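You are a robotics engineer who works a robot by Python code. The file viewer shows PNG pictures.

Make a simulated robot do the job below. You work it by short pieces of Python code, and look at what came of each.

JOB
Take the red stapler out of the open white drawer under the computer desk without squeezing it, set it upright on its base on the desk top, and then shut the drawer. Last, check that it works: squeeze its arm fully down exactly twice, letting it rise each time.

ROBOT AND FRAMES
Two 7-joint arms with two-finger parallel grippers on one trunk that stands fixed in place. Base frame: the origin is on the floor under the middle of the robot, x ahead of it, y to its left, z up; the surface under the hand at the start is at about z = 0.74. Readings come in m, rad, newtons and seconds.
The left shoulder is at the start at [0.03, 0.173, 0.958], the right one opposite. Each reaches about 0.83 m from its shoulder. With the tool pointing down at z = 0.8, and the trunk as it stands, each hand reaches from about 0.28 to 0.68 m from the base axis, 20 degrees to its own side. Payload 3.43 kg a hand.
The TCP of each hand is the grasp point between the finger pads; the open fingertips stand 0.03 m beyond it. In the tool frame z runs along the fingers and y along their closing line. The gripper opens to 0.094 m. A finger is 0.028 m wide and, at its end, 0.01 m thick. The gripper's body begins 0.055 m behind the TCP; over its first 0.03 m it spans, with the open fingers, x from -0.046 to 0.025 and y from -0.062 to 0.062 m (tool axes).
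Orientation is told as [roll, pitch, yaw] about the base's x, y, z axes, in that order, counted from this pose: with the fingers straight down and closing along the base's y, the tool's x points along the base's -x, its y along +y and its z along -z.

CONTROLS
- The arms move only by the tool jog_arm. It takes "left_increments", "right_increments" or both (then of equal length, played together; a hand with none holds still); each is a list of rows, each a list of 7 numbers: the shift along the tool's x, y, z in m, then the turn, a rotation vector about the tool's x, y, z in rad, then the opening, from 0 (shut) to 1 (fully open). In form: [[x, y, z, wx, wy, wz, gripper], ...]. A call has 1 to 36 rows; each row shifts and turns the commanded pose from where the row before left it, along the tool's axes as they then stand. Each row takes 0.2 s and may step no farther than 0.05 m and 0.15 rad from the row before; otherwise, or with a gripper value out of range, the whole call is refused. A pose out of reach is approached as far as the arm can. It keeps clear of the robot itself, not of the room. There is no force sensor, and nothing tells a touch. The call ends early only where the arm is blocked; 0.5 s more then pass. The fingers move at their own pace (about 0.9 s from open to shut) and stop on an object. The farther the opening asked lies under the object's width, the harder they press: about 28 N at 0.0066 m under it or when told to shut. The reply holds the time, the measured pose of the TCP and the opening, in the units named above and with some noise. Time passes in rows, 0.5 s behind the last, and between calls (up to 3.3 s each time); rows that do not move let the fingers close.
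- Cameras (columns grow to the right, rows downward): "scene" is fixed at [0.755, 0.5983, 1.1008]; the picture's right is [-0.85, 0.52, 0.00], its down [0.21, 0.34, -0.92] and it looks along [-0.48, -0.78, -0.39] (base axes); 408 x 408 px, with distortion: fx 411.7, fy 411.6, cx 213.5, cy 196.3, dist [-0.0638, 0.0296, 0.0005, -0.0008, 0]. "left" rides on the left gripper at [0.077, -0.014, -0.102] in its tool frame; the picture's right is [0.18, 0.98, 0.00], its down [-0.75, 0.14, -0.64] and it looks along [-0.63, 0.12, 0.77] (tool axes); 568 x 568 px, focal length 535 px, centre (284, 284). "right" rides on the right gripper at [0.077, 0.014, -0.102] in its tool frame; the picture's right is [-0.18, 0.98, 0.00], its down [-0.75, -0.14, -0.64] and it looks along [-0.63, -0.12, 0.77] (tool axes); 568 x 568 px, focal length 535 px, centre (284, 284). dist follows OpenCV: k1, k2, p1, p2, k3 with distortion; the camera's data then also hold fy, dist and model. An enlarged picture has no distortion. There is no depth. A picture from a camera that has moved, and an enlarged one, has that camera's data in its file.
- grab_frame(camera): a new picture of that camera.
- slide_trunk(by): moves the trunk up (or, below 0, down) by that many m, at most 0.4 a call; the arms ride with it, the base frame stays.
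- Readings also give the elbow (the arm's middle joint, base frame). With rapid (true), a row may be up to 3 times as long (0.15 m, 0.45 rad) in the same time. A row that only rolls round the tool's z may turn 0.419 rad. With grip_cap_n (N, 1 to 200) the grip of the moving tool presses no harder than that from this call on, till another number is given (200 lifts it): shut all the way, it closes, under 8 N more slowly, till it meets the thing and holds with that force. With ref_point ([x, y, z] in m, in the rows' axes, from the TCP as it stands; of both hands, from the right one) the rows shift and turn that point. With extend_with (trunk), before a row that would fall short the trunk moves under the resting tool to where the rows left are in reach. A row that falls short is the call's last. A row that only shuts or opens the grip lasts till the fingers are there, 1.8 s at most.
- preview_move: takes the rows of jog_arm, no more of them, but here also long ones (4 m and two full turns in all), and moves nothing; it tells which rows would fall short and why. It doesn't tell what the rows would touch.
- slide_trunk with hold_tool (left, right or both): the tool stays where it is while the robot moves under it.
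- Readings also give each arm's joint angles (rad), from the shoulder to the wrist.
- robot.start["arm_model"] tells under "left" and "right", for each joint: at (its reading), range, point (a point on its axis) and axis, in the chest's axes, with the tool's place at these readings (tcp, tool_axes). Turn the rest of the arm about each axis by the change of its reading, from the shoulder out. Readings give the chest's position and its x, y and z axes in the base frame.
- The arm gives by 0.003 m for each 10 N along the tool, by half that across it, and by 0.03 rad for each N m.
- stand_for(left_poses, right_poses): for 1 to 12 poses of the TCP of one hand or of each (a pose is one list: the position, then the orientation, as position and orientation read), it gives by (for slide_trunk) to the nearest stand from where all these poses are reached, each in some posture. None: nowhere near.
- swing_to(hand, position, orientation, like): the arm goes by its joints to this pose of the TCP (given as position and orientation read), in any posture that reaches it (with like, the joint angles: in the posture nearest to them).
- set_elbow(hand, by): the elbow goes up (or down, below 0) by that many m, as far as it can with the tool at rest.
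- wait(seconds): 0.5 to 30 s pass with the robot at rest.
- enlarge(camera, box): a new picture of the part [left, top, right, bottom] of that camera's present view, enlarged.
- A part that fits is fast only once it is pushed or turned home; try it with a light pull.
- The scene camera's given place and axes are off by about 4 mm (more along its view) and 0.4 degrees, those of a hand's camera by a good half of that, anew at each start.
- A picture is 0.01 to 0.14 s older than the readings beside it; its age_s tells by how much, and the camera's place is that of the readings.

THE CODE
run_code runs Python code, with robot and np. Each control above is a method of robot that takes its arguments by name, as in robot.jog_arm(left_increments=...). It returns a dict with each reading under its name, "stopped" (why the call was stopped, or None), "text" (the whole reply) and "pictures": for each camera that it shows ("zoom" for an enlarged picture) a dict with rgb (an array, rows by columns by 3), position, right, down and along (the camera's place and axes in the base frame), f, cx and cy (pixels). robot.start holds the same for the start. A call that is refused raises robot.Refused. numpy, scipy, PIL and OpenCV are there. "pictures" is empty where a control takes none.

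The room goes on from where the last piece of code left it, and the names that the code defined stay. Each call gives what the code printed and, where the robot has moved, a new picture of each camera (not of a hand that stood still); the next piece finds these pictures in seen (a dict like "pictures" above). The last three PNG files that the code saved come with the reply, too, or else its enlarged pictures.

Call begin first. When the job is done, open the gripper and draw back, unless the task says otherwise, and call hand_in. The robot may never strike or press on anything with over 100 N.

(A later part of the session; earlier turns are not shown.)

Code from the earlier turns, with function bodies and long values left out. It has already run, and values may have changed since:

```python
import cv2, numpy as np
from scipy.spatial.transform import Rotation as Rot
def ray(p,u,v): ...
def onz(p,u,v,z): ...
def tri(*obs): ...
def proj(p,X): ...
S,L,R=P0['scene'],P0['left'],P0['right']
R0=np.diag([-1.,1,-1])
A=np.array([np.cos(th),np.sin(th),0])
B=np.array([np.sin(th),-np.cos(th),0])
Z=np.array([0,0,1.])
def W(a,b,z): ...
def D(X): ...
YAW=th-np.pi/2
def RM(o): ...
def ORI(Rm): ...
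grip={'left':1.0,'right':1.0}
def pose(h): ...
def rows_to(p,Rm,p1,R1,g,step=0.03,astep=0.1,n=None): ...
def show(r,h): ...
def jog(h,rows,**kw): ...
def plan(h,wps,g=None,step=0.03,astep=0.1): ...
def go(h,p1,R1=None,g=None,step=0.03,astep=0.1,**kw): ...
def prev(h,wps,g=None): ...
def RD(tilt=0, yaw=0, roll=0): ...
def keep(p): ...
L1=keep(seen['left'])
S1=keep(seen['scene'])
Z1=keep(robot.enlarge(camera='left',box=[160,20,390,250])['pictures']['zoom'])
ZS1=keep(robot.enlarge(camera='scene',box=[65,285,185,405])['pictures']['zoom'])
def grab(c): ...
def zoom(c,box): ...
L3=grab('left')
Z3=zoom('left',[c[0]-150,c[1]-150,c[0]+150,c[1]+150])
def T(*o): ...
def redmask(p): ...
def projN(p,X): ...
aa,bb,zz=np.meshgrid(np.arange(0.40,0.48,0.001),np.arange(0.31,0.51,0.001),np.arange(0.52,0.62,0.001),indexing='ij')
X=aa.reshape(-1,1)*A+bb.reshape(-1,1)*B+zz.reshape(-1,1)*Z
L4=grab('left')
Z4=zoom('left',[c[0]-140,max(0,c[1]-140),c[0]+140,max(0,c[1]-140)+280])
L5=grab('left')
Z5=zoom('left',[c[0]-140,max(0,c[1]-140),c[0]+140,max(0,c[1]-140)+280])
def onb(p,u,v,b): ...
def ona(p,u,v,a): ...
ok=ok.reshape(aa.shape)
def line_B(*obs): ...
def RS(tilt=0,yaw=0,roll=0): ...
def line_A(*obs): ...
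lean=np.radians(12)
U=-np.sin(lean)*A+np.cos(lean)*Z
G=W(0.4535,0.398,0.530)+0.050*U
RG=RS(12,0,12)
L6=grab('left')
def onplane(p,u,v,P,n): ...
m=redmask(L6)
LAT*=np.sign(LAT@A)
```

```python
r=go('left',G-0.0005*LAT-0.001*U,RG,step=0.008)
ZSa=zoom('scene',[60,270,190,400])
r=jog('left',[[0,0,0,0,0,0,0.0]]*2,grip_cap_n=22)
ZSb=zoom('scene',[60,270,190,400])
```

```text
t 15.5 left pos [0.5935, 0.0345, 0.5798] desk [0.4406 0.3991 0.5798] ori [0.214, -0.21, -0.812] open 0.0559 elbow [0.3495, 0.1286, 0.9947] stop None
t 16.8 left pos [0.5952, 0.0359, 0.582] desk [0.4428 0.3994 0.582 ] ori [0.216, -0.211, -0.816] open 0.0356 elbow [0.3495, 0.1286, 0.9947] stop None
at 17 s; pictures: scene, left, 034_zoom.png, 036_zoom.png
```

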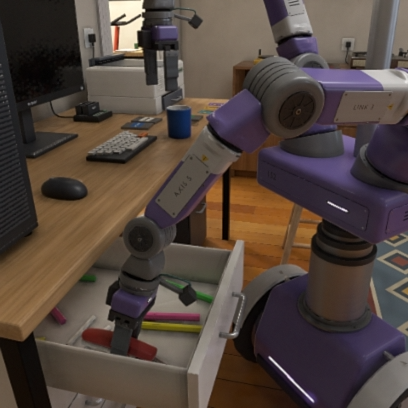

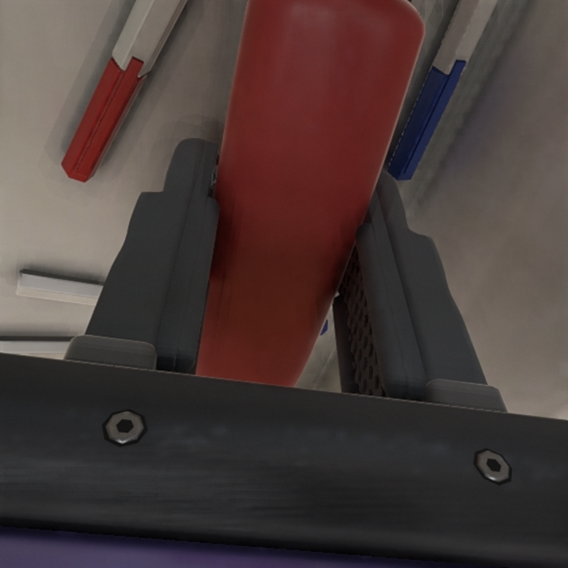

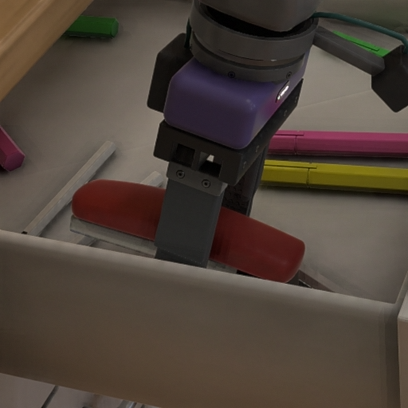

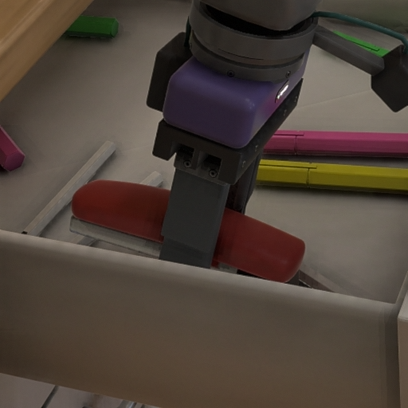

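```python
Lg=keep(seen['left'])
p,_=pose('left')
r=go('left',p+0.035*Z-0.004*A-0.005*B,None,step=0.007)
ZSc=zoom('scene',[60,260,190,390])
```

```text
t 18.4 left pos [0.5879, 0.0371, 0.6163] desk [0.4385 0.3933 0.6163] ori [0.215, -0.21, -0.812] open 0.0357 elbow [0.3453, 0.1314, 1.0297] stop None
at 18 s; pictures: scene, left, 039_zoom.png
```

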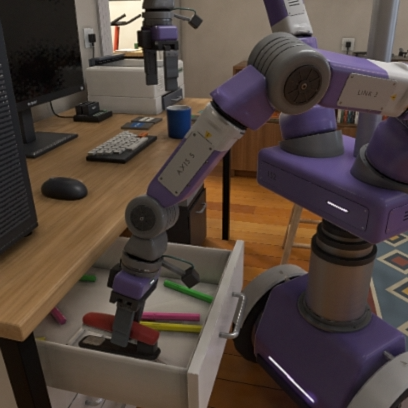

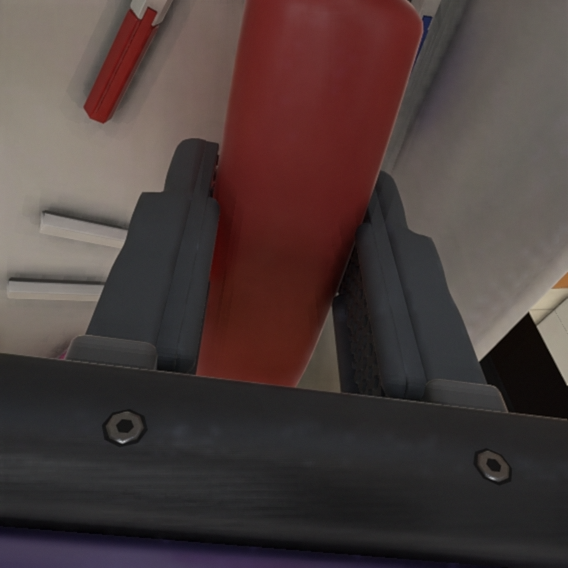

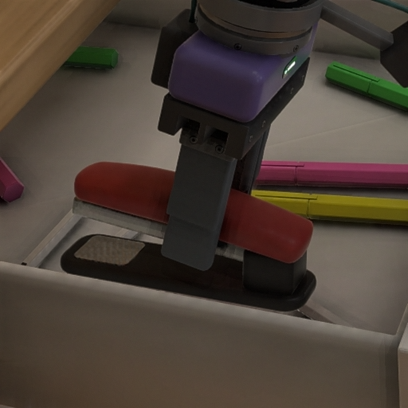

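```python
wps=[(W(0.42,0.34,0.655),RS(12,0,8)),(W(0.40,0.33,0.72),RS(12)),(W(0.38,0.33,0.85),RS(12))]
prev('left',wps)
r=jog('left',plan('left',wps,step=0.015,astep=0.05))
S2=grab('scene');c=proj(S2,pose('left')[0]);print(c)
ZSd=zoom('scene',[c[0]-65,c[1]-55,c[0]+55,c[1]+65])
```

```text
every row is in reach
t 22.5 left pos [0.5009, 0.0379, 0.848] desk [0.3781 0.3307 0.848 ] ori [0.004, -0.201, -0.777] open 0.0354 elbow [0.2542, 0.2219, 1.1853] stop None
[165.4005 191.2018]
at 23 s; pictures: scene, left, 044_zoom.png
```

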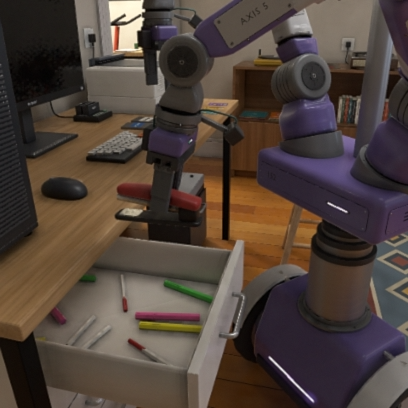

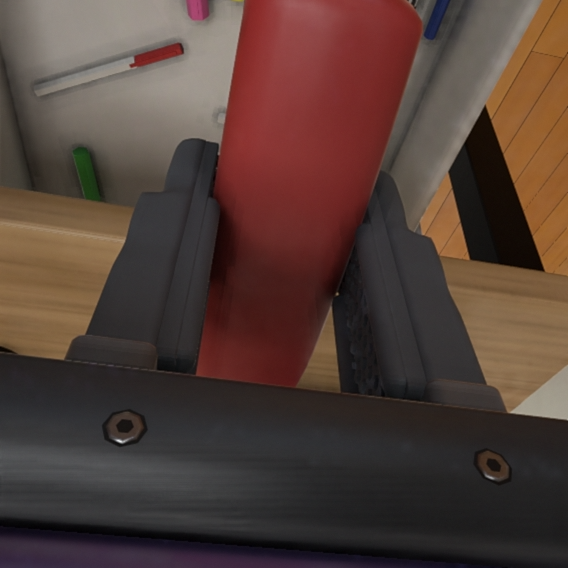

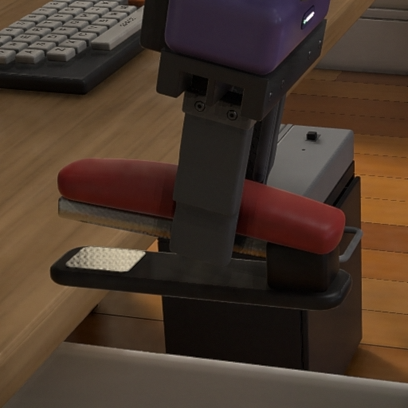

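```python
pL=D(pose('left')[0])
print([ona(ZSd,u,v,pL[0]+0.019)-pL for u,v in [(66,285),(200,298),(322,309)]])
print('top',[ona(ZSd,u,v,pL[0]-0.005)-pL for u,v in [(85,158),(160,164),(250,180),(338,207)]])
print('mag',[ona(ZSd,u,v,pL[0]+0.009)-pL for u,v in [(58,214),(165,233)]],'anvil',[ona(ZSd,u,v,pL[0]+0.009)-pL for u,v in [(70,266),(128,271)]])
wps=[(W(-0.15,0.50,0.93),RD(15,85))]
prev('right',wps)
r=jog('right',plan('right',wps))
```

```text
[array([ 0.019 ,  0.0765, -0.0507]), array([ 0.019 ,  0.0075, -0.0499]), array([ 0.019 , -0.0529, -0.0488])]
top [array([-0.005,  0.072,  0.007]), array([-0.005 ,  0.0333,  0.0073]), array([-0.005 , -0.0119,  0.0031]), array([-0.005 , -0.0549, -0.0067])]
mag [array([ 0.009 ,  0.0821, -0.0177]), array([ 0.009 ,  0.0273, -0.0223])] anvil [array([ 0.009 ,  0.0785, -0.0453]), array([ 0.009 ,  0.0479, -0.0447])]
every row is in reach
t 24.5 right pos [0.2498, -0.4606, 0.9308] desk [-0.1534  0.501   0.9308] ori [-0.001, -0.263, 0.702] open 0.0941 elbow [0.0208, -0.2983, 1.2561] stop None
at 25 s; pictures: scene, right
```

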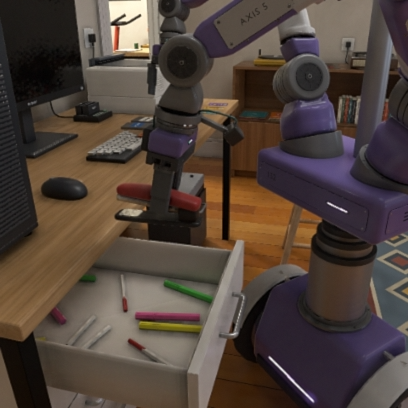

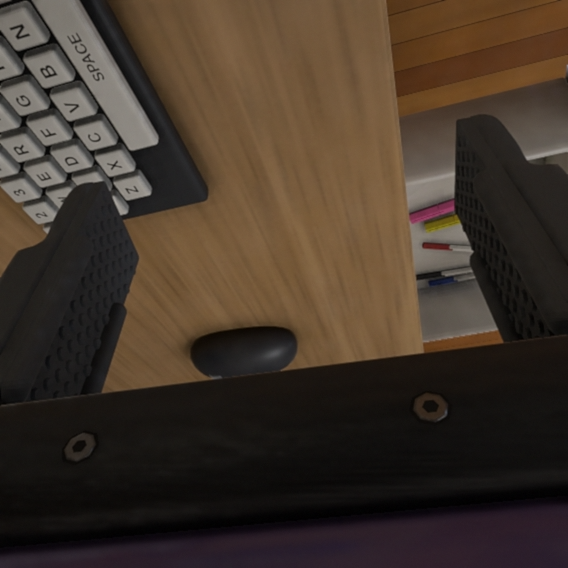

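```python
R1=keep(seen['right'])
print('kb corner',T((R,119,143),(R1,207,197)))
print('Z key',T((R,41,166),(R1,133,187)))
print('edge R1',[D(onz(R1,u,v,0.737)) for u,v in [(386,0),(405,190),(423,352)]])
print('edge R',[D(onz(R,u,v,0.737)) for u,v in [(285,0),(365,58),(456,122)]])
print('mouse',[D(onz(R1,u,v,0.75)) for u,v in [(191,352),(245,327),(297,347)]])
RP=RS(12.4)
wps=[(W(0.20,0.45,0.87),RP),(W(0.085,0.545,0.86),RP),(W(0.085,0.55,0.83),RP)]
prev('left',wps+[(W(0.085,0.55,0.785),RP)])
```

```text
kb corner (array([-0.0078,  0.5863,  0.7467]), [0.0006, 0.0006])
Z key (array([-0.0444,  0.6208,  0.7621]), [0.0001, 0.0001])
edge R1 [array([-0.1005,  0.4517,  0.737 ]), array([0.0395, 0.4546, 0.737 ]), array([0.2989, 0.458 , 0.737 ])]
edge R [array([0.0376, 0.4524, 0.737 ]), array([0.0975, 0.4517, 0.737 ]), array([0.1752, 0.4498, 0.737 ])]
mouse [array([0.1874, 0.6839, 0.75  ]), array([0.1599, 0.6172, 0.75  ]), array([0.2151, 0.5809, 0.75  ])]
every row is in reach
at 25 s; pictures: scene
```

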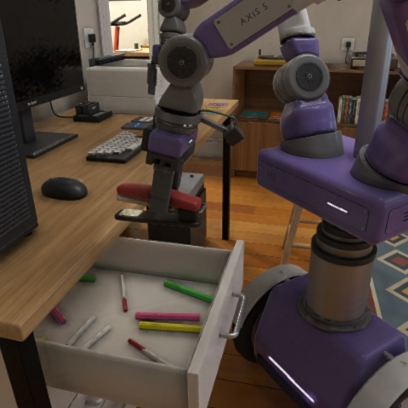

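```python
wps=[(W(0.20,0.45,0.87),RP),(W(0.08,0.545,0.86),RP),(W(0.08,0.55,0.83),RP)]
r=jog('left',plan('left',wps,step=0.02,astep=0.05))
print(r['text'])
S3=grab('scene');c=proj(S3,pose('left')[0]);print(c)
ZSe=zoom('scene',[c[0]-50,c[1]-35,c[0]+40,c[1]+55])
R2=grab('right')
c=proj(R2,W(0.08,0.565,0.78));print(c)
ZR2=zoom('right',[c[0]-140,c[1]-160,c[0]+140,c[1]+120])
```

```text
t 29.2 left pos [0.4469, -0.3273, 0.8325] desk [0.0798 0.5482 0.8325] ori [-0.002, -0.22, -0.777] open 0.0354 elbow [0.2499, -0.0456, 1.0555] stop None
time: 29.2
left_position: [0.4469, -0.3273, 0.8325]
left_orientation: [-0.002, -0.22, -0.777]
left_opening: 0.0354
left_joint angles: [-0.805, 1.421, 0.253, 0.642, -0.538, 1.183, 0.276]
left_elbow: [0.2499, -0.0456, 1.0555]
right_position: [0.25, -0.4598, 0.9314]
right_orientation: [-0.003, -0.262, 0.706]
right_opening: 0.0941
right_joint angles: [0.333, -0.106, -0.553, 1.96, -0.014, 1.009, -1.628]
right_elbow: [0.0208, -0.2983, 1.2561]
left joints allow a turn about the tool's z of: [3.316, -2.967]
trunk travel left (down, up): [-0.075, 0.335]
chest position: [0.0007, -0.0006, 0.9585]
chest axes: [[1.0, 0.0, -0.0001], [0.0, 1.0, -0.0001], [0.0001, 0.0001, 1.0]]
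[120.2072 142.8387]
[274.6465 299.2605]
at 29 s; pictures: scene, left, 053_zoom.png, 055_zoom.png
```

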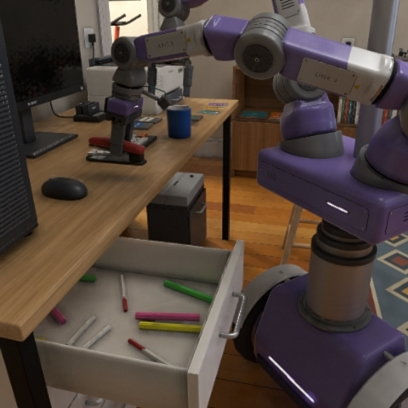

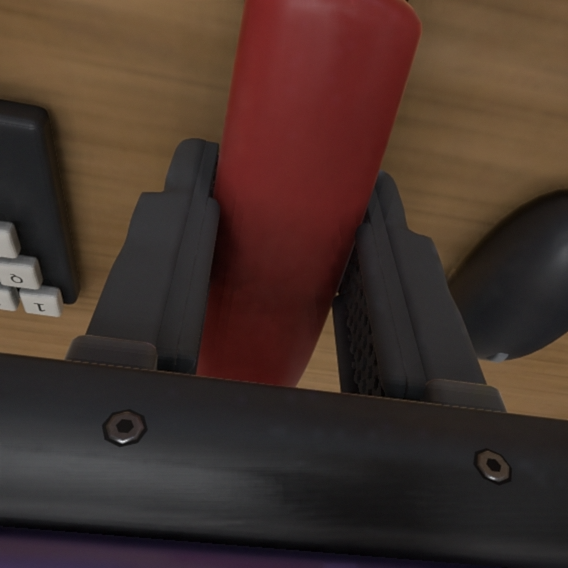

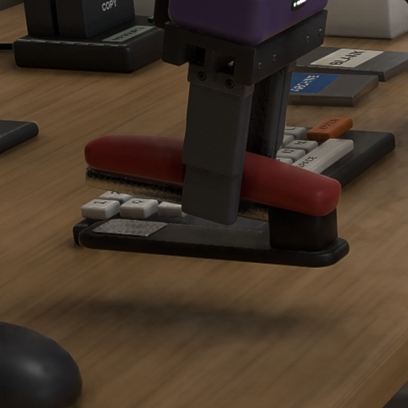

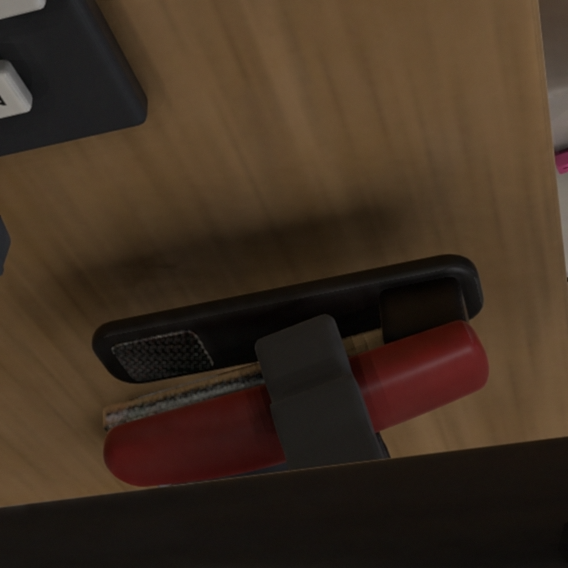

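```python
print([ona(ZR2,u,v,0.061) for u,v in [(112,320),(275,287),(440,255)]])
print([ona(ZSe,u,v,0.099) for u,v in [(97,249),(210,259),(320,267)]])
print('anvil',T((ZR2,188,331),(ZSe,166,223)),T((ZR2,110,347),(ZSe,112,219)))
Ld=keep(seen['left'])
print('kb corner',T((R,119,143),(R1,207,197),(Ld,42,113)))
print('desk edge',line_A((R1,405,190),(R,365,58),(S3,170,168)))
p,Rm=pose('left')
r=jog('left',rows_to(p,Rm,p-0.034*Z,Rm,0,step=0.008))
ZSf=zoom('scene',[70,120,160,210])
ZR3=zoom('right',[135,130,415,410])
```

```text
[array([0.061 , 0.6277, 0.7759]), array([0.061 , 0.5633, 0.7756]), array([0.061 , 0.5019, 0.7759])]
[array([0.099 , 0.6206, 0.786 ]), array([0.099 , 0.5547, 0.7852]), array([0.099 , 0.4921, 0.7855])]
anvil (array([0.0602, 0.5977, 0.7893]), [0.0015, 0.0015]) (array([0.0615, 0.6293, 0.7893]), [0.0021, 0.0021])
kb corner (array([-0.008 ,  0.5859,  0.7465]), [0.0002, 0.0011, 0.001])
desk edge (array([0.4531, 0.7478]), array([ 0.0024, -0.0032,  0.0011]))
t 30.5 left pos [0.4477, -0.3268, 0.7985] desk [0.0807 0.5484 0.7985] ori [-0.002, -0.22, -0.777] open 0.0354 elbow [0.2557, -0.0467, 1.0396] stop None
at 30 s; pictures: scene, left, 058_zoom.png, 059_zoom.png
```

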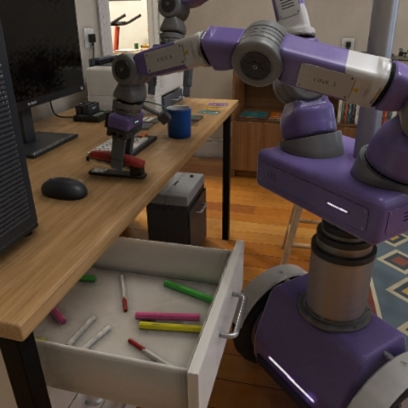

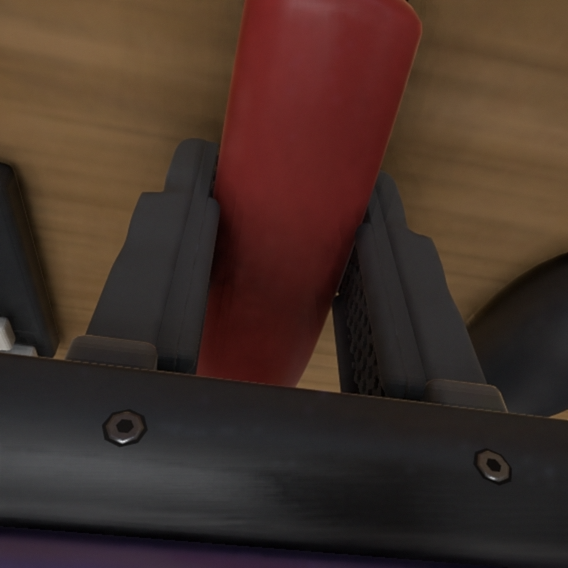

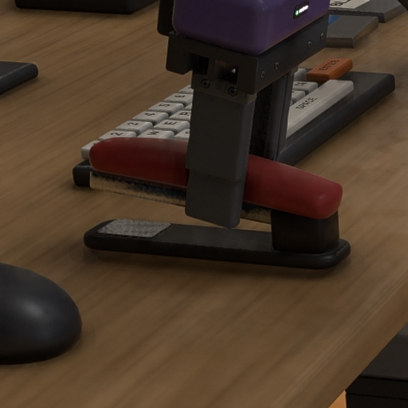

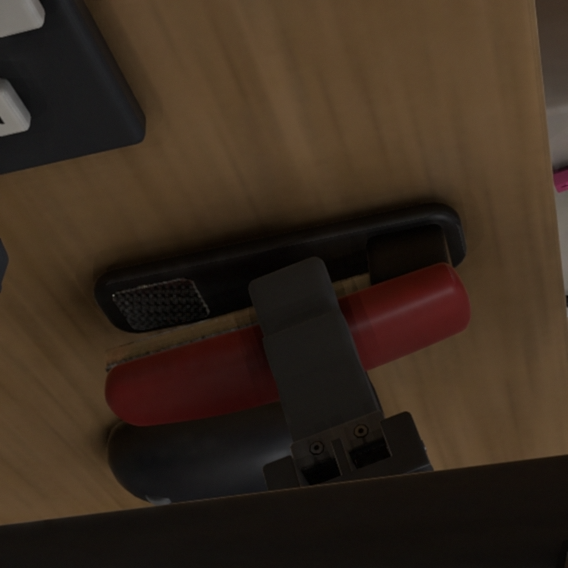

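```python
def gray(p): return cv2.cvtColor(p['rgb'],cv2.COLOR_RGB2GRAY).astype(np.float32)
def track(p0,p1,box,m=40):
    g0,g1=gray(p0),gray(p1);l,t,r_,b=box;tm=g0[t:b,l:r_]
    L_,T_=max(0,l-m),max(0,t-m);res=cv2.matchTemplate(g1[T_:b+m,L_:r_+m],tm,cv2.TM_CCOEFF_NORMED)
    y,x=np.unravel_index(res.argmax(),res.shape)
    def sub(a,b,c): return 0.5*(a-c)/(a-2*b+c)
    dy=sub(*res[y-1:y+2,x]) if 0<y<res.shape[0]-1 else 0;dx=sub(*res[y,x-1:x+2]) if 0<x<res.shape[1]-1 else 0
    return np.array([x+dx+L_-l,y+dy+T_-t,res.max()]).round(2)
def shift(h,d,g=None,n=1,**kw):
    _,Rm=pose(h);d=Rm.T@np.array(d)/n
    return jog(h,[[*map(float,d),0,0,0,float(grip[h] if g is None else g)]]*n,**kw)
last=0
for i in range(7):
    shift('left',-0.002*Z)
    q=zoom('scene',[70,120,160,210])
    tn,tr,th_=track(ZSf,q,(84,212,175,250)),track(ZSf,q,(275,225,352,268)),track(ZSf,q,(175,40,260,110))
    print(i,'nose',tn,'rear',tr,'hand',th_)
    cur=(tn[1]+tr[1])/2
    if cur-last<1.5: break
    last=cur
```

```text
t 31.0 left pos [0.4464, -0.3276, 0.7955] desk [0.0792 0.548  0.7955] ori [-0.003, -0.22, -0.78] open 0.0354 elbow [0.2557, -0.0467, 1.0396] stop None
0 nose [2.05 3.42 0.97] rear [1.63 3.42 0.99] hand [1.85 4.33 0.92]
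t 31.4 left pos [0.4467, -0.3275, 0.7951] desk [0.0795 0.5482 0.7951] ori [-0.002, -0.22, -0.777] open 0.0354 elbow [0.2546, -0.0499, 1.0377] stop None
1 nose [1.59 4.21 0.98] rear [1.28 4.04 0.99] hand [1.43 5.11 0.92]
at 31 s; pictures: scene, 062_zoom.png, 064_zoom.png
```

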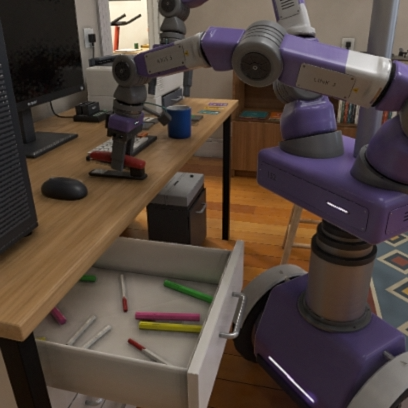

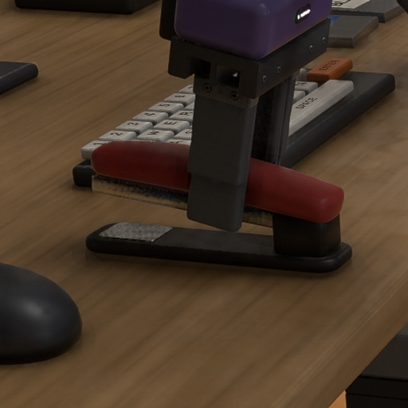

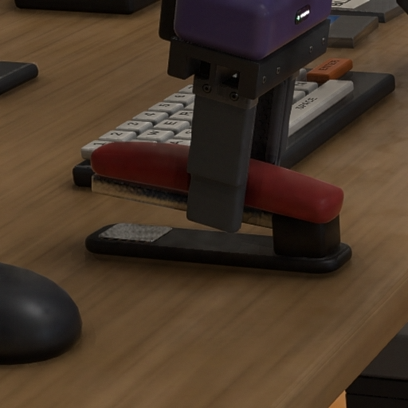

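```python
shift('left',-0.0015*Z,n=2)
q=zoom('scene',[70,120,160,210])
tn,tr,th_=track(ZSf,q,(84,212,175,250)),track(ZSf,q,(275,225,352,268)),track(ZSf,q,(175,40,260,110))
print('nose',tn,'rear',tr,'hand',th_)
ZR4=zoom('right',[135,130,415,410])
print(track(ZR3,ZR4,(95,260,220,335)),track(ZR3,ZR4,(370,200,470,260)),track(ZR3,ZR4,(280,400,420,470)),track(ZR3,ZR4,(0,20,150,170)))
```

```text
t 32.3 left pos [0.4461, -0.3279, 0.7954] desk [0.0788 0.548  0.7954] ori [-0.003, -0.224, -0.776] open 0.0354 elbow [0.2501, -0.0486, 1.0406] stop None
nose [1.51 5.25 0.97] rear [1.12 4.02 0.99] hand [1.13 6.38 0.93]
[-1.31 -8.65  0.89] [-1.83 -7.03  0.96] [ -2.17 -11.04   0.97] [ 0.   -0.23  1.  ]
at 32 s; pictures: scene, 067_zoom.png, 068_zoom.png
```

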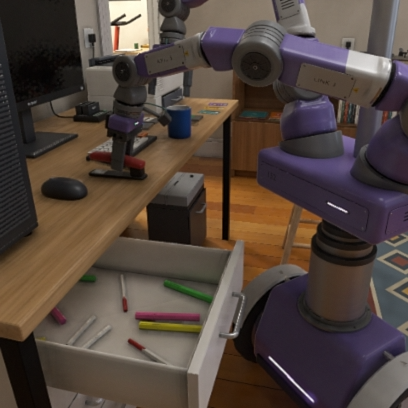

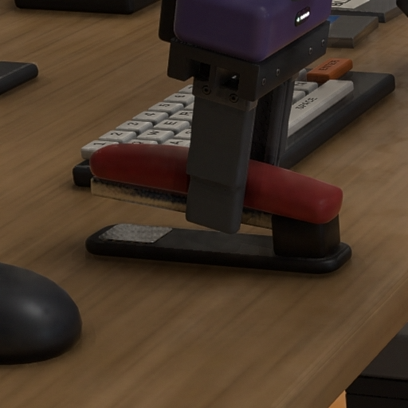

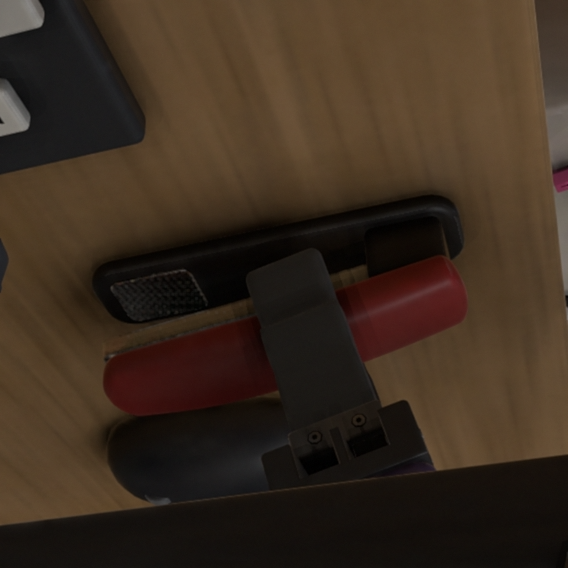

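```python
r=jog('left',[[0,0,0,0,0,0,0.45],[0,0,0,0,0,0,0.7],[0,0,0,0,0,0,0.7]])
p,Rm=pose('left')
r=jog('left',plan('left',[(p+0.075*Z-0.015*B,Rm),(W(0.16,0.42,0.90),RD(10))],step=0.02))
ZSg=zoom('scene',[70,120,160,210])
ZR5=zoom('right',[135,130,415,410])
```

```text
t 33.8 left pos [0.4453, -0.3268, 0.7928] desk [0.079  0.5467 0.7928] ori [-0.003, -0.224, -0.776] open 0.0651 elbow [0.2523, -0.0474, 1.043] stop None
t 36.7 left pos [0.4118, -0.181, 0.9003] desk [0.1595 0.4206 0.9003] ori [0.0, -0.177, -0.778] open 0.0651 elbow [0.2405, 0.091, 1.1903] stop None
at 37 s; pictures: scene, left, 072_zoom.png, 073_zoom.png
```

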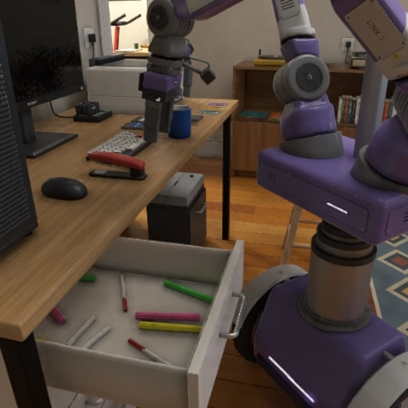

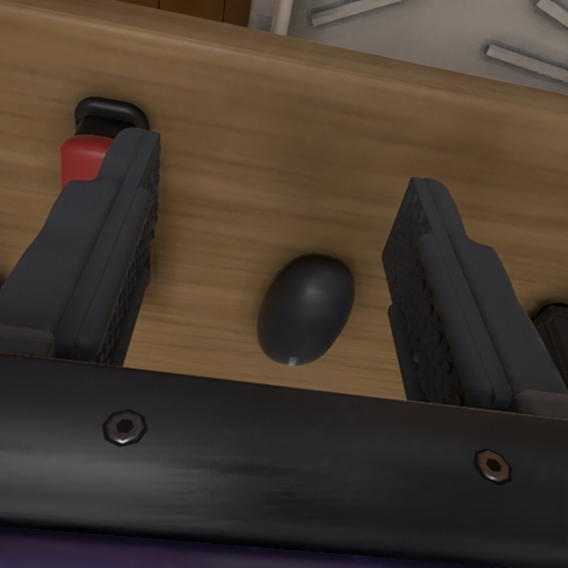

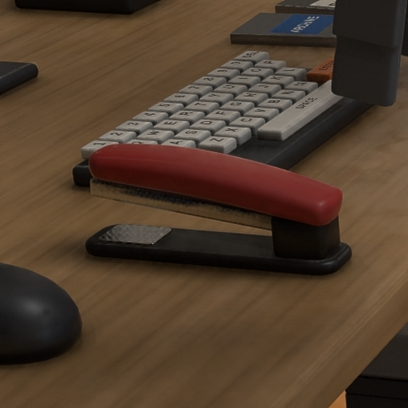

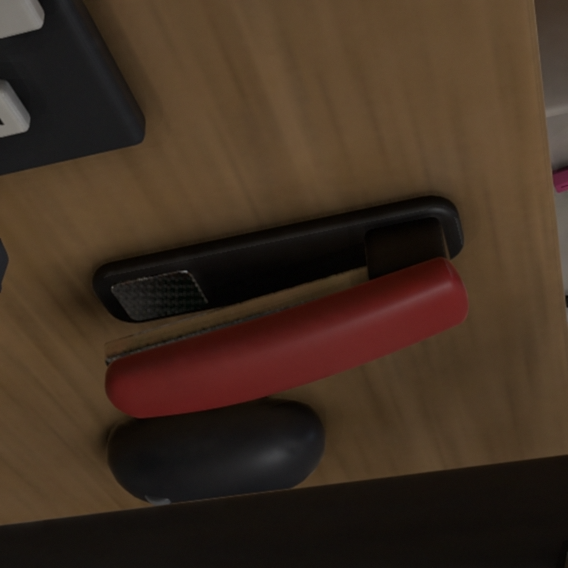

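```python
Zrest=ZSg
wps=[(W(0.36,0.28,0.86),RD(15)),(W(0.40,0.15,0.74),RD(25))]
prev('left',wps+[(W(0.44,0.19,0.59),RD(45)),(W(0.44,0.30,0.58),RD(50)),(W(0.44,0.48,0.58),RD(50))])
r=jog('left',plan('left',wps,g=1.0,step=0.03))
print(r['text'])
ZSh=zoom('scene',[150,220,330,400])
```

```text
every row is in reach
t 40.3 left pos [0.3898, 0.1788, 0.7389] desk [0.4007 0.1527 0.7389] ori [0.005, -0.435, -0.785] open 0.0943 elbow [0.2085, 0.3172, 1.19] stop None
time: 40.3
left_position: [0.3898, 0.1788, 0.7389]
left_orientation: [0.005, -0.435, -0.785]
left_opening: 0.0943
left_joint angles: [0.307, 0.503, 0.07, 2.342, -0.791, -0.01, -0.297]
left_elbow: [0.2085, 0.3172, 1.19]
right_position: [0.2499, -0.4599, 0.9311]
right_orientation: [-0.003, -0.262, 0.706]
right_opening: 0.0941
right_joint angles: [0.333, -0.106, -0.553, 1.96, -0.014, 1.009, -1.628]
right_elbow: [0.0178, -0.2987, 1.257]
left joints allow a turn about the tool's z of: [4.712, -6.283]
trunk travel left (down, up): [-0.075, 0.335]
chest position: [0.0002, -0.0005, 0.9581]
chest axes: [[1.0, 0.0, -0.0001], [0.0, 1.0, 0.0001], [0.0001, -0.0001, 1.0]]
at 40 s; pictures: scene, left, 077_zoom.png
```

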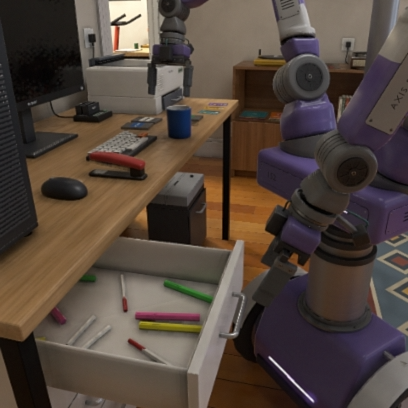

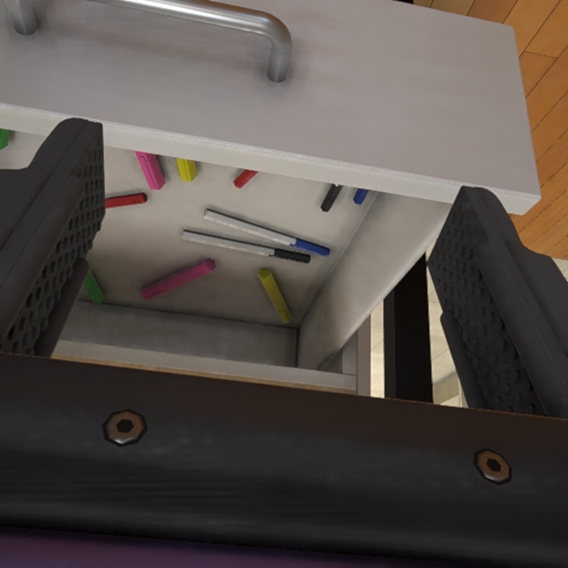

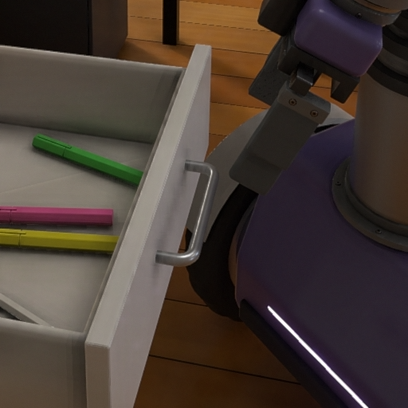

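```python
L7=keep(seen['left'])
print('front corners',[onb(L7,u,v,0.2435) for u,v in [(513,26),(540,194)]],'handle posts',[onb(L7,u,v,0.2435) for u,v in [(277,76),(24,27)]])
print('post',T((L7,277,76),(ZSh,160,258)))
r=go('left',W(0.46,0.17,0.66),RD(42))
L8=grab('left')
Z8=zoom('left',[150,170,430,450])
ZSi=zoom('scene',[0,288,120,408])
```

```text
front corners [array([0.543 , 0.2435, 0.508 ]), array([0.5431, 0.2435, 0.6317])] handle posts [array([0.4029, 0.2435, 0.5838]), array([0.2761, 0.2435, 0.5819])]
post (array([0.4026, 0.2331, 0.5936]), [0.0009, 0.0009])
t 41.6 left pos [0.442, 0.2116, 0.6608] desk [0.4607 0.1669 0.6608] ori [-0.009, -0.736, -0.769] open 0.0943 elbow [0.225, 0.4067, 1.0676] stop None
at 42 s; pictures: scene, left, 081_zoom.png, 082_zoom.png
```

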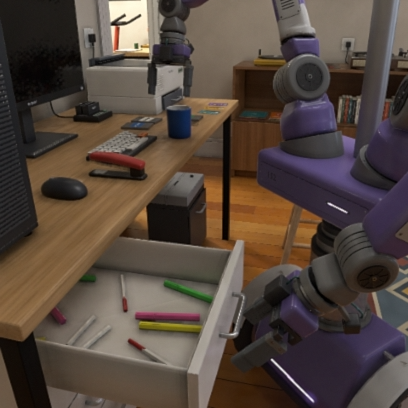

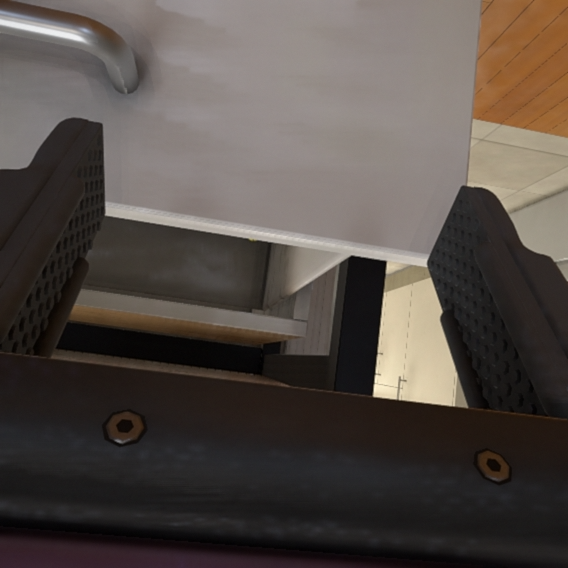

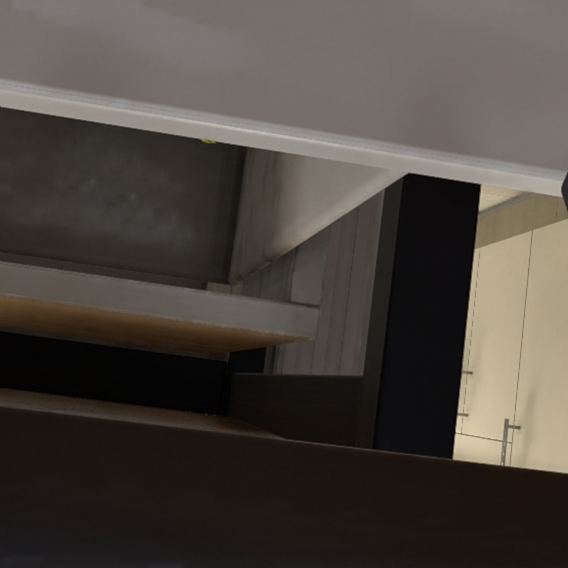

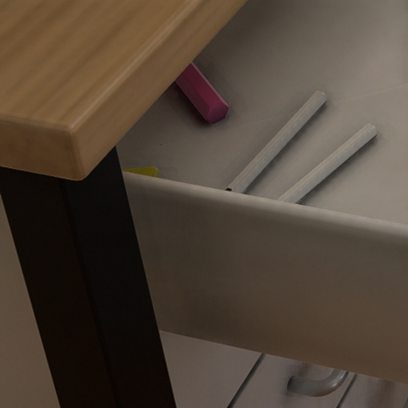

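```python
print('top board bottom corner',T((Z8,319,307),(L7,357,375)))
print('top board top corner',T((Z8,316,340),(L7,357,391)))
print('with a=.5435',ona(Z8,319,307,0.5435),ona(L7,357,375,0.5435),ona(L4,353,330,0.5435),ona(L1,325,305,0.5435))
print('front corner',T((L8,470,186),(L7,538,180)), 'post',T((L8,127,88),(L7,277,76)))
print('front top edge',line_A((L8,250,224),(L7,300,166),(L5,300,84),(L,340,78)))
print('lower drawers',line_A((ZSi,245,382),(L4,340,330)))
for b in (0.55,0.57,0.59,0.61): print(b,onb(ZSi,263,355,b),onb(ZSi,356,374,b),onb(ZSi,293,385,b))
for tilt in (55,60,65):
    prev('left',[(W(0.46,0.19,0.58),RD(45)),(W(0.46,0.30,0.58),RD(tilt)),(W(0.46,0.58,0.58),RD(tilt))])
```

```text
top board bottom corner (array([0.5393, 0.5613, 0.6417]), [0.0006, 0.0006])
top board top corner (array([0.5405, 0.5645, 0.6576]), [0.0007, 0.0007])
with a=.5435 [0.5435 0.5884 0.6392] [0.5435 0.5737 0.6382] [0.5435 0.5464 0.5732] [0.5435 0.6057 0.5203]
front corner (array([0.5655, 0.2792, 0.5904]), [0.0047, 0.0047]) post (array([0.4029, 0.2371, 0.5911]), [0.0007, 0.0007])
front top edge (array([0.2396, 0.6379]), array([-0.003 ,  0.003 ,  0.0028, -0.0038]))
lower drawers (array([0.3327, 0.7338]), array([ 0., -0.]))
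0.55 [0.3986 0.55   0.3597] [0.2976 0.55   0.2256] [0.3736 0.55   0.303 ]
0.57 [0.3727 0.57   0.3252] [0.267 0.57  0.185] [0.3466 0.57   0.266 ]
0.59 [0.3469 0.59   0.2908] [0.2365 0.59   0.1444] [0.3195 0.59   0.229 ]
0.61 [0.321  0.61   0.2564] [0.2059 0.61   0.1038] [0.2925 0.61   0.1919]
left hand would fall short: row 11 (row 11: joint 2 at its end (1 is at the shoulder); short by 0.044 m and 0.0 rad; no clear posture reaches the last pose from here; with extend_with the robot looks for a place from which the rows are in reach)
left hand would fall short: row 11 (row 11: the arm is stretched; short by 0.042 m and 0.0 rad; no clear posture reaches the last pose from here; with extend_with the robot looks for a place from which the rows are in reach)
left hand would fall short: row 11 (row 11: the arm is stretched; short by 0.044 m and 0.0 rad; no clear posture reaches the last pose from here; with extend_with the robot looks for a place from which the rows are in reach)
at 42 s; pictures: scene
```

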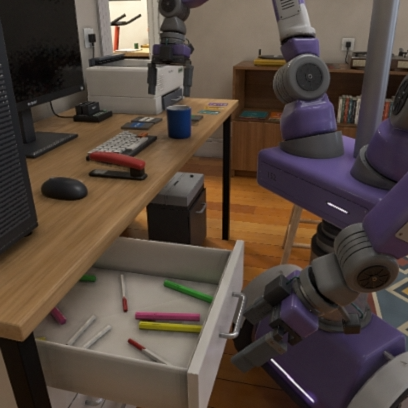

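```python
TIP=np.array([-0.012,0,0.03])
def tippose(a,b,z,tilt,yaw=0):
    Rm=RD(tilt,yaw);return (W(a,b,z)-Rm@TIP,Rm)
def pushwps(a,yaw=0):
    return [tippose(a,0.225,0.68,38,yaw),tippose(a,0.225,0.575,40,yaw),tippose(a,0.30,0.575,48,yaw),tippose(a,0.42,0.575,62,yaw),tippose(a,0.50,0.575,68,yaw),tippose(a,0.57,0.575,68,yaw)]
for a,yw in [(0.225,0),(0.225,-15),(0.45,15),(0.45,25)]:
    print(a,yw);prev('left',pushwps(a,yw))
print(ona(Z8,362,377,0.56),ona(Z8,230,374,0.56))
```

```text
0.225 0
left hand would fall short: row 4, 5 (row 4: joint 4 at its end (1 is at the shoulder); short by 0.021 m and 0.0 rad; another posture of the arm reaches the last pose; with extend_with the robot looks for a place from which the rows are in reach)
0.225 -15
left hand would fall short: row 5 (row 5: joint 4 at its end (1 is at the shoulder); short by 0.025 m and 0.035 rad; another posture of the arm reaches the last pose; with extend_with the robot looks for a place from which the rows are in reach)
0.45 15
every row is in reach
0.45 25
every row is in reach
[0.56   0.5433 0.6725] [0.56   1.1625 0.6725]
at 42 s; pictures: scene
```

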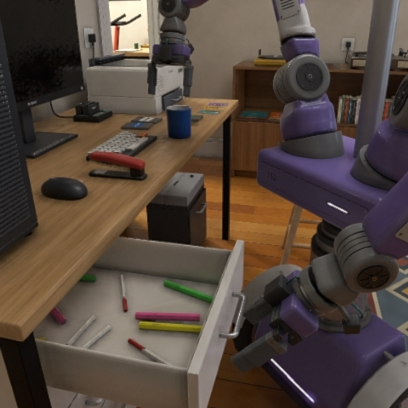

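```python
r=jog('left',[[0,0,0,0,0,0,0.0]])
a0,yw=0.465,15
wps=[tippose(a0,0.20,0.59,42,yw),tippose(a0,0.222,0.57,42,yw)]
rest=[tippose(a0,0.30,0.57,50,yw),tippose(a0,0.42,0.57,62,yw),tippose(a0,0.50,0.57,68,yw),tippose(a0,0.565,0.57,68,yw)]
prev('left',wps+rest)
r=jog('left',plan('left',wps,step=0.015,astep=0.06))
ZSj=zoom('scene',[150,258,300,408])
```

```text
t 44.3 left pos [0.4413, 0.2117, 0.6612] desk [0.4603 0.1664 0.6612] ori [-0.004, -0.729, -0.769] open 0.0001 elbow [0.2301, 0.4033, 1.0714] stop None
every row is in reach
t 46.2 left pos [0.4598, 0.1882, 0.5862] desk [0.4565 0.196  0.5862] ori [-0.005, -0.734, -0.517] open 0.0001 elbow [0.2964, 0.3449, 1.0235] stop None
at 46 s; pictures: scene, left, 096_zoom.png
```

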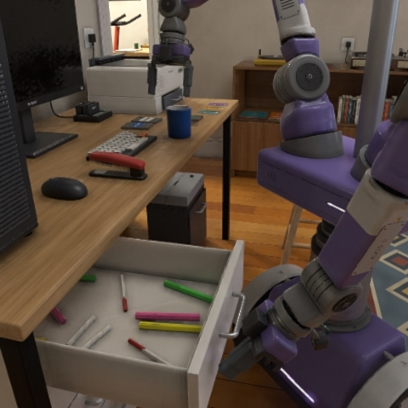

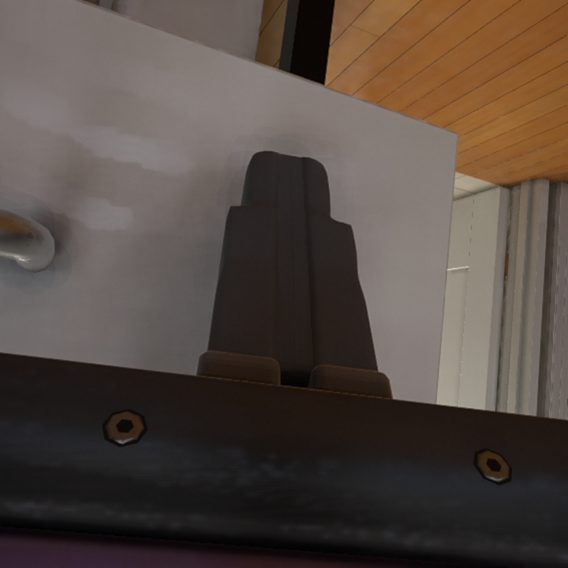

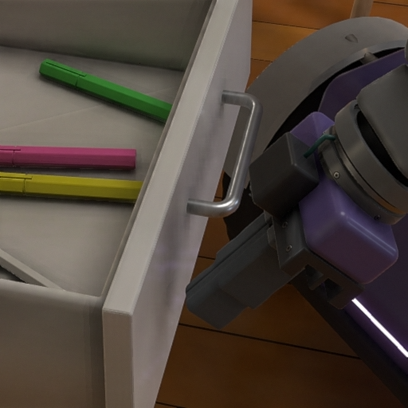

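```python
def tipnow(h='left'):
    p,Rm=pose(h);return D(p+Rm@TIP)
r=jog('left',plan('left',[tippose(a0,0.26,0.57,46,yw)],step=0.005,astep=0.05)+[])
print(tipnow())
r=jog('left',plan('left',[tippose(a0,0.32,0.57,52,yw),tippose(a0,0.40,0.57,62,yw)],step=0.01,astep=0.05))
print(tipnow())
```

```text
t 48.2 left pos [0.487, 0.1653, 0.5818] desk [0.4592 0.2315 0.5818] ori [-0.004, -0.804, -0.51] open 0.0001 elbow [0.3092, 0.3346, 1.0045] stop None
[0.467  0.2604 0.5696]
t 51.4 left pos [0.5836, 0.0676, 0.572] desk [0.4573 0.3689 0.572 ] ori [0.002, -1.081, -0.513] open 0.0001 elbow [0.3365, 0.2801, 0.9312] stop None
[0.4657 0.3999 0.5685]
at 51 s; pictures: scene, left
```

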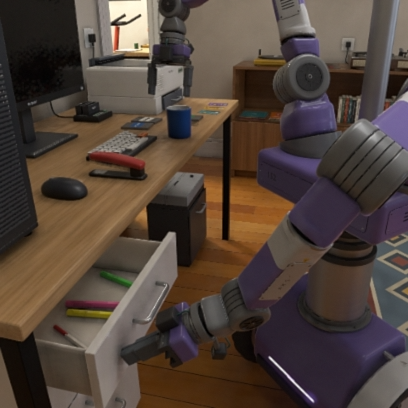

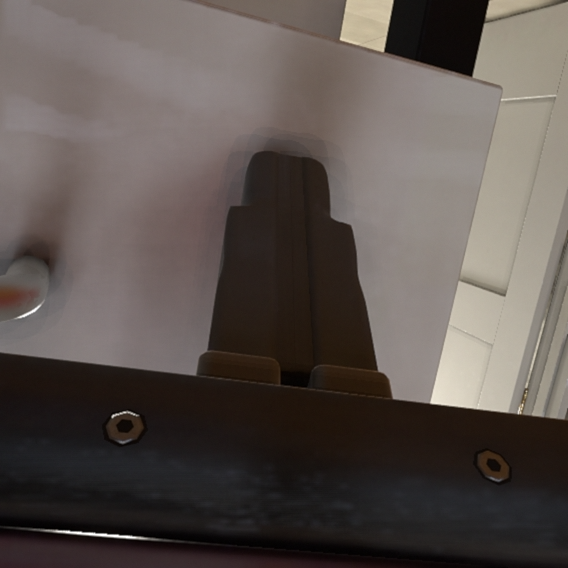

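```python
r=jog('left',plan('left',[tippose(a0,0.46,0.57,68,yw),tippose(a0,0.515,0.57,68,yw)],step=0.008,astep=0.05))
print(tipnow());print(r['text'])
ZSk=zoom('scene',[0,258,150,408])
```

```text
t 54.8 left pos [0.6641, -0.0117, 0.5709] desk [0.4571 0.4819 0.5709] ori [0.007, -1.184, -0.524] open 0.0001 elbow [0.3424, 0.2043, 0.872] stop None
[0.4654 0.5131 0.5707]
time: 54.8
left_position: [0.6641, -0.0117, 0.5709]
left_orientation: [0.007, -1.184, -0.524]
left_opening: 0.0001
left_joint angles: [0.213, 1.681, 0.29, 1.079, -0.642, -0.564, -0.377]
left_elbow: [0.3424, 0.2043, 0.872]
right_position: [0.2499, -0.4599, 0.931]
right_orientation: [-0.003, -0.262, 0.706]
right_opening: 0.0941
right_joint angles: [0.333, -0.106, -0.553, 1.96, -0.014, 1.009, -1.628]
right_elbow: [0.0178, -0.2987, 1.257]
left joints allow a turn about the tool's z of: [3.84, -4.887]
trunk travel left (down, up): [-0.075, 0.335]
chest position: [0.0002, -0.0004, 0.9581]
chest axes: [[1.0, 0.0, -0.0001], [0.0, 1.0, 0.0001], [0.0001, -0.0001, 1.0]]
at 55 s; pictures: scene, left, 102_zoom.png
```

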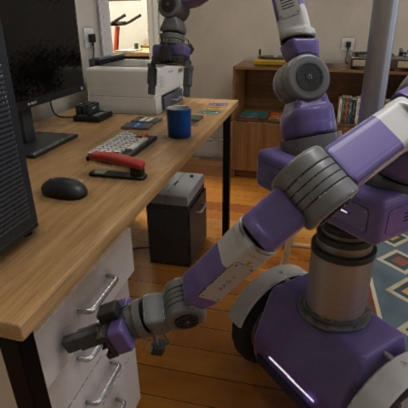

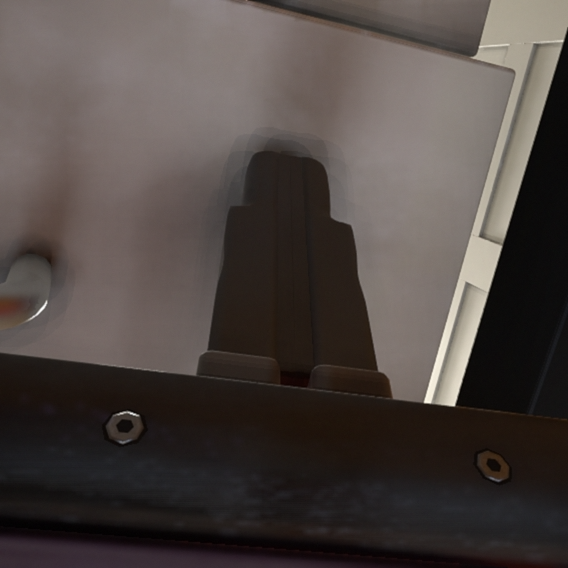

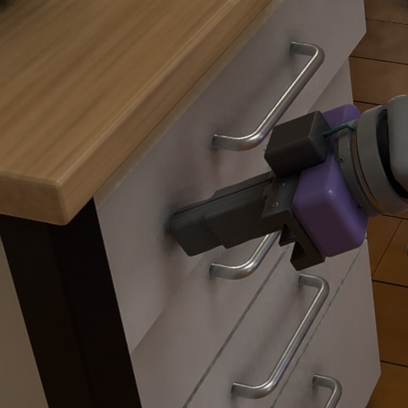

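```python
L9=keep(seen['left'])
c=onb(L9,515,70,0.5145);print(c,ona(L9,477,56,c[0]))
pc=[]
shift('left',0.012*B,n=3);print(tipnow())
q0=zoom('scene',[0,258,150,408])
for i in range(8):
    shift('left',0.003*B,n=2)
    q=zoom('scene',[0,258,150,408])
    t=track(ZSk,q,(205,125,270,155),m=70);t0=track(ZSk,q0,(205,125,270,155),m=70)
    print(i,tipnow(),t0,t)
    if abs(t[0]-t0[0])<1.5: break
    q0=q
```

```text
[0.5353 0.5145 0.5129] [0.5353 0.5351 0.508 ]
t 55.6 left pos [0.6727, -0.0216, 0.5721] desk [0.4561 0.4949 0.5721] ori [0.008, -1.187, -0.523] open 0.0001 elbow [0.3407, 0.1913, 0.8644] stop None
[0.4644 0.5262 0.572 ]
t 56.4 left pos [0.6757, -0.0231, 0.5716] desk [0.4571 0.4981 0.5716] ori [0.007, -1.187, -0.522] open 0.0001 elbow [0.3432, 0.1883, 0.865] stop None
0 [0.4655 0.5293 0.5715] [-14.77  -2.68   0.89] [-19.1   -3.08   0.92]
t 57.2 left pos [0.6767, -0.0246, 0.5713] desk [0.4568 0.4999 0.5713] ori [0.005, -1.187, -0.52] open 0.0001 elbow [0.3374, 0.1876, 0.8636] stop None
1 [0.4651 0.5311 0.5712] [-19.1   -3.08   0.92] [-21.74  -3.75   0.88]
t 57.8 left pos [0.6794, -0.0256, 0.5724] desk [0.4579 0.5025 0.5724] ori [0.005, -1.187, -0.52] open 0.0001 elbow [0.3381, 0.1863, 0.8608] stop None
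2 [0.4663 0.5337 0.5723] [-21.74  -3.75   0.88] [-25.74  -4.01   0.88]
t 58.4 left pos [0.68, -0.0284, 0.5723] desk [0.4564 0.5049 0.5723] ori [0.007, -1.187, -0.52] open 0.0001 elbow [0.336, 0.1841, 0.8654] stop None
3 [0.4648 0.5361 0.5722] [-25.74  -4.01   0.88] [-26.53  -4.63   0.82]
at 58 s; pictures: scene, left, 109_zoom.png, 111_zoom.png, 113_zoom.png
```

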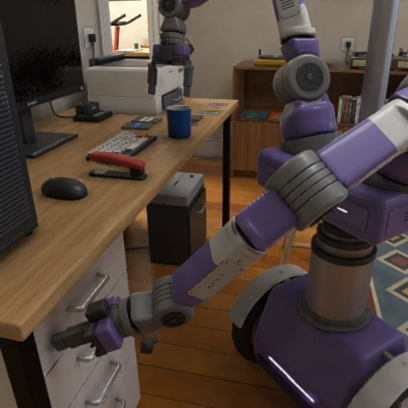

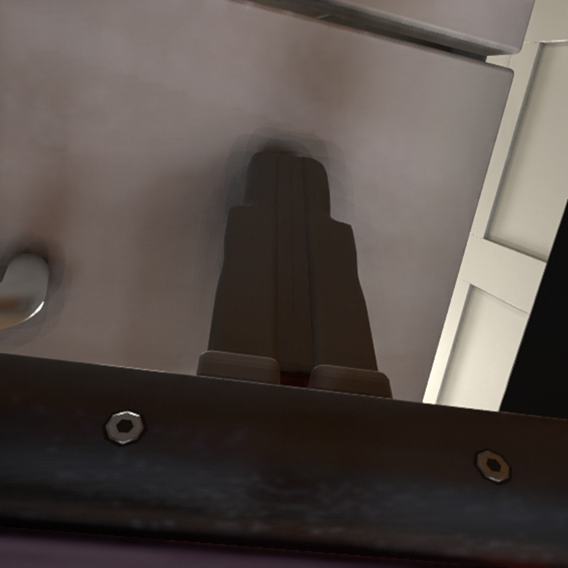

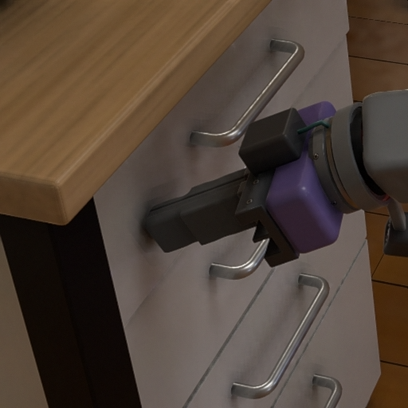

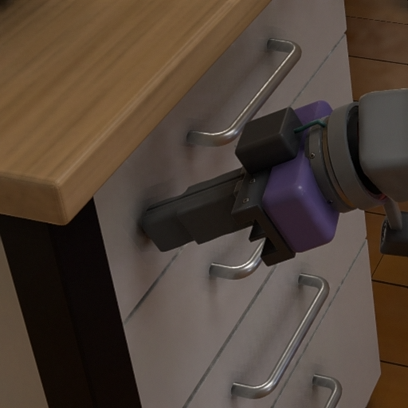

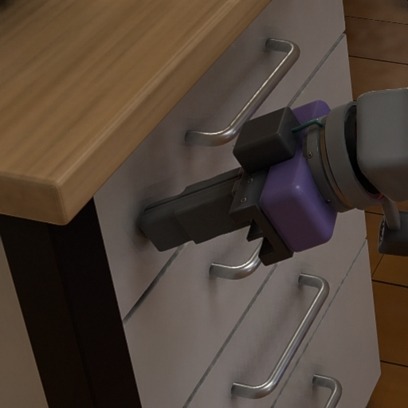

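```python
q0=q
shift('left',0.002*B,n=2)
q=zoom('scene',[0,258,150,408])
print(tipnow(),track(q0,q,(180,120,240,150)),track(q0,q,(260,30,305,70)))
p,Rm=pose('left')
r=jog('left',plan('left',[(p-0.02*B,Rm)],step=0.007))
r=jog('left',plan('left',[tippose(0.48,0.38,0.58,62,5)],step=0.025))
q2=zoom('scene',[0,258,150,408]);print(track(q,q2,(180,120,240,150)),track(q,q2,(260,30,305,70)))
```

```text
t 58.8 left pos [0.6801, -0.0284, 0.5723] desk [0.4564 0.505  0.5723] ori [0.007, -1.189, -0.522] open 0.0001 elbow [0.3402, 0.1829, 0.8598] stop None
[0.4648 0.5362 0.5723] [0.03 0.01 1.  ] [ 0. -0.  1.]
t 59.9 left pos [0.6681, -0.0158, 0.5713] desk [0.457  0.4876 0.5713] ori [0.007, -1.184, -0.522] open 0.0001 elbow [0.3401, 0.1973, 0.8692] stop None
t 61.6 left pos [0.5828, 0.0951, 0.5853] desk [0.4763 0.349  0.5853] ori [0.001, -1.085, -0.691] open 0.0001 elbow [0.3237, 0.3146, 0.9342] stop None
[-0.01  0.    0.9 ] [ 0.01 -0.    1.  ]
at 62 s; pictures: scene, left, 116_zoom.png, 119_zoom.png
```

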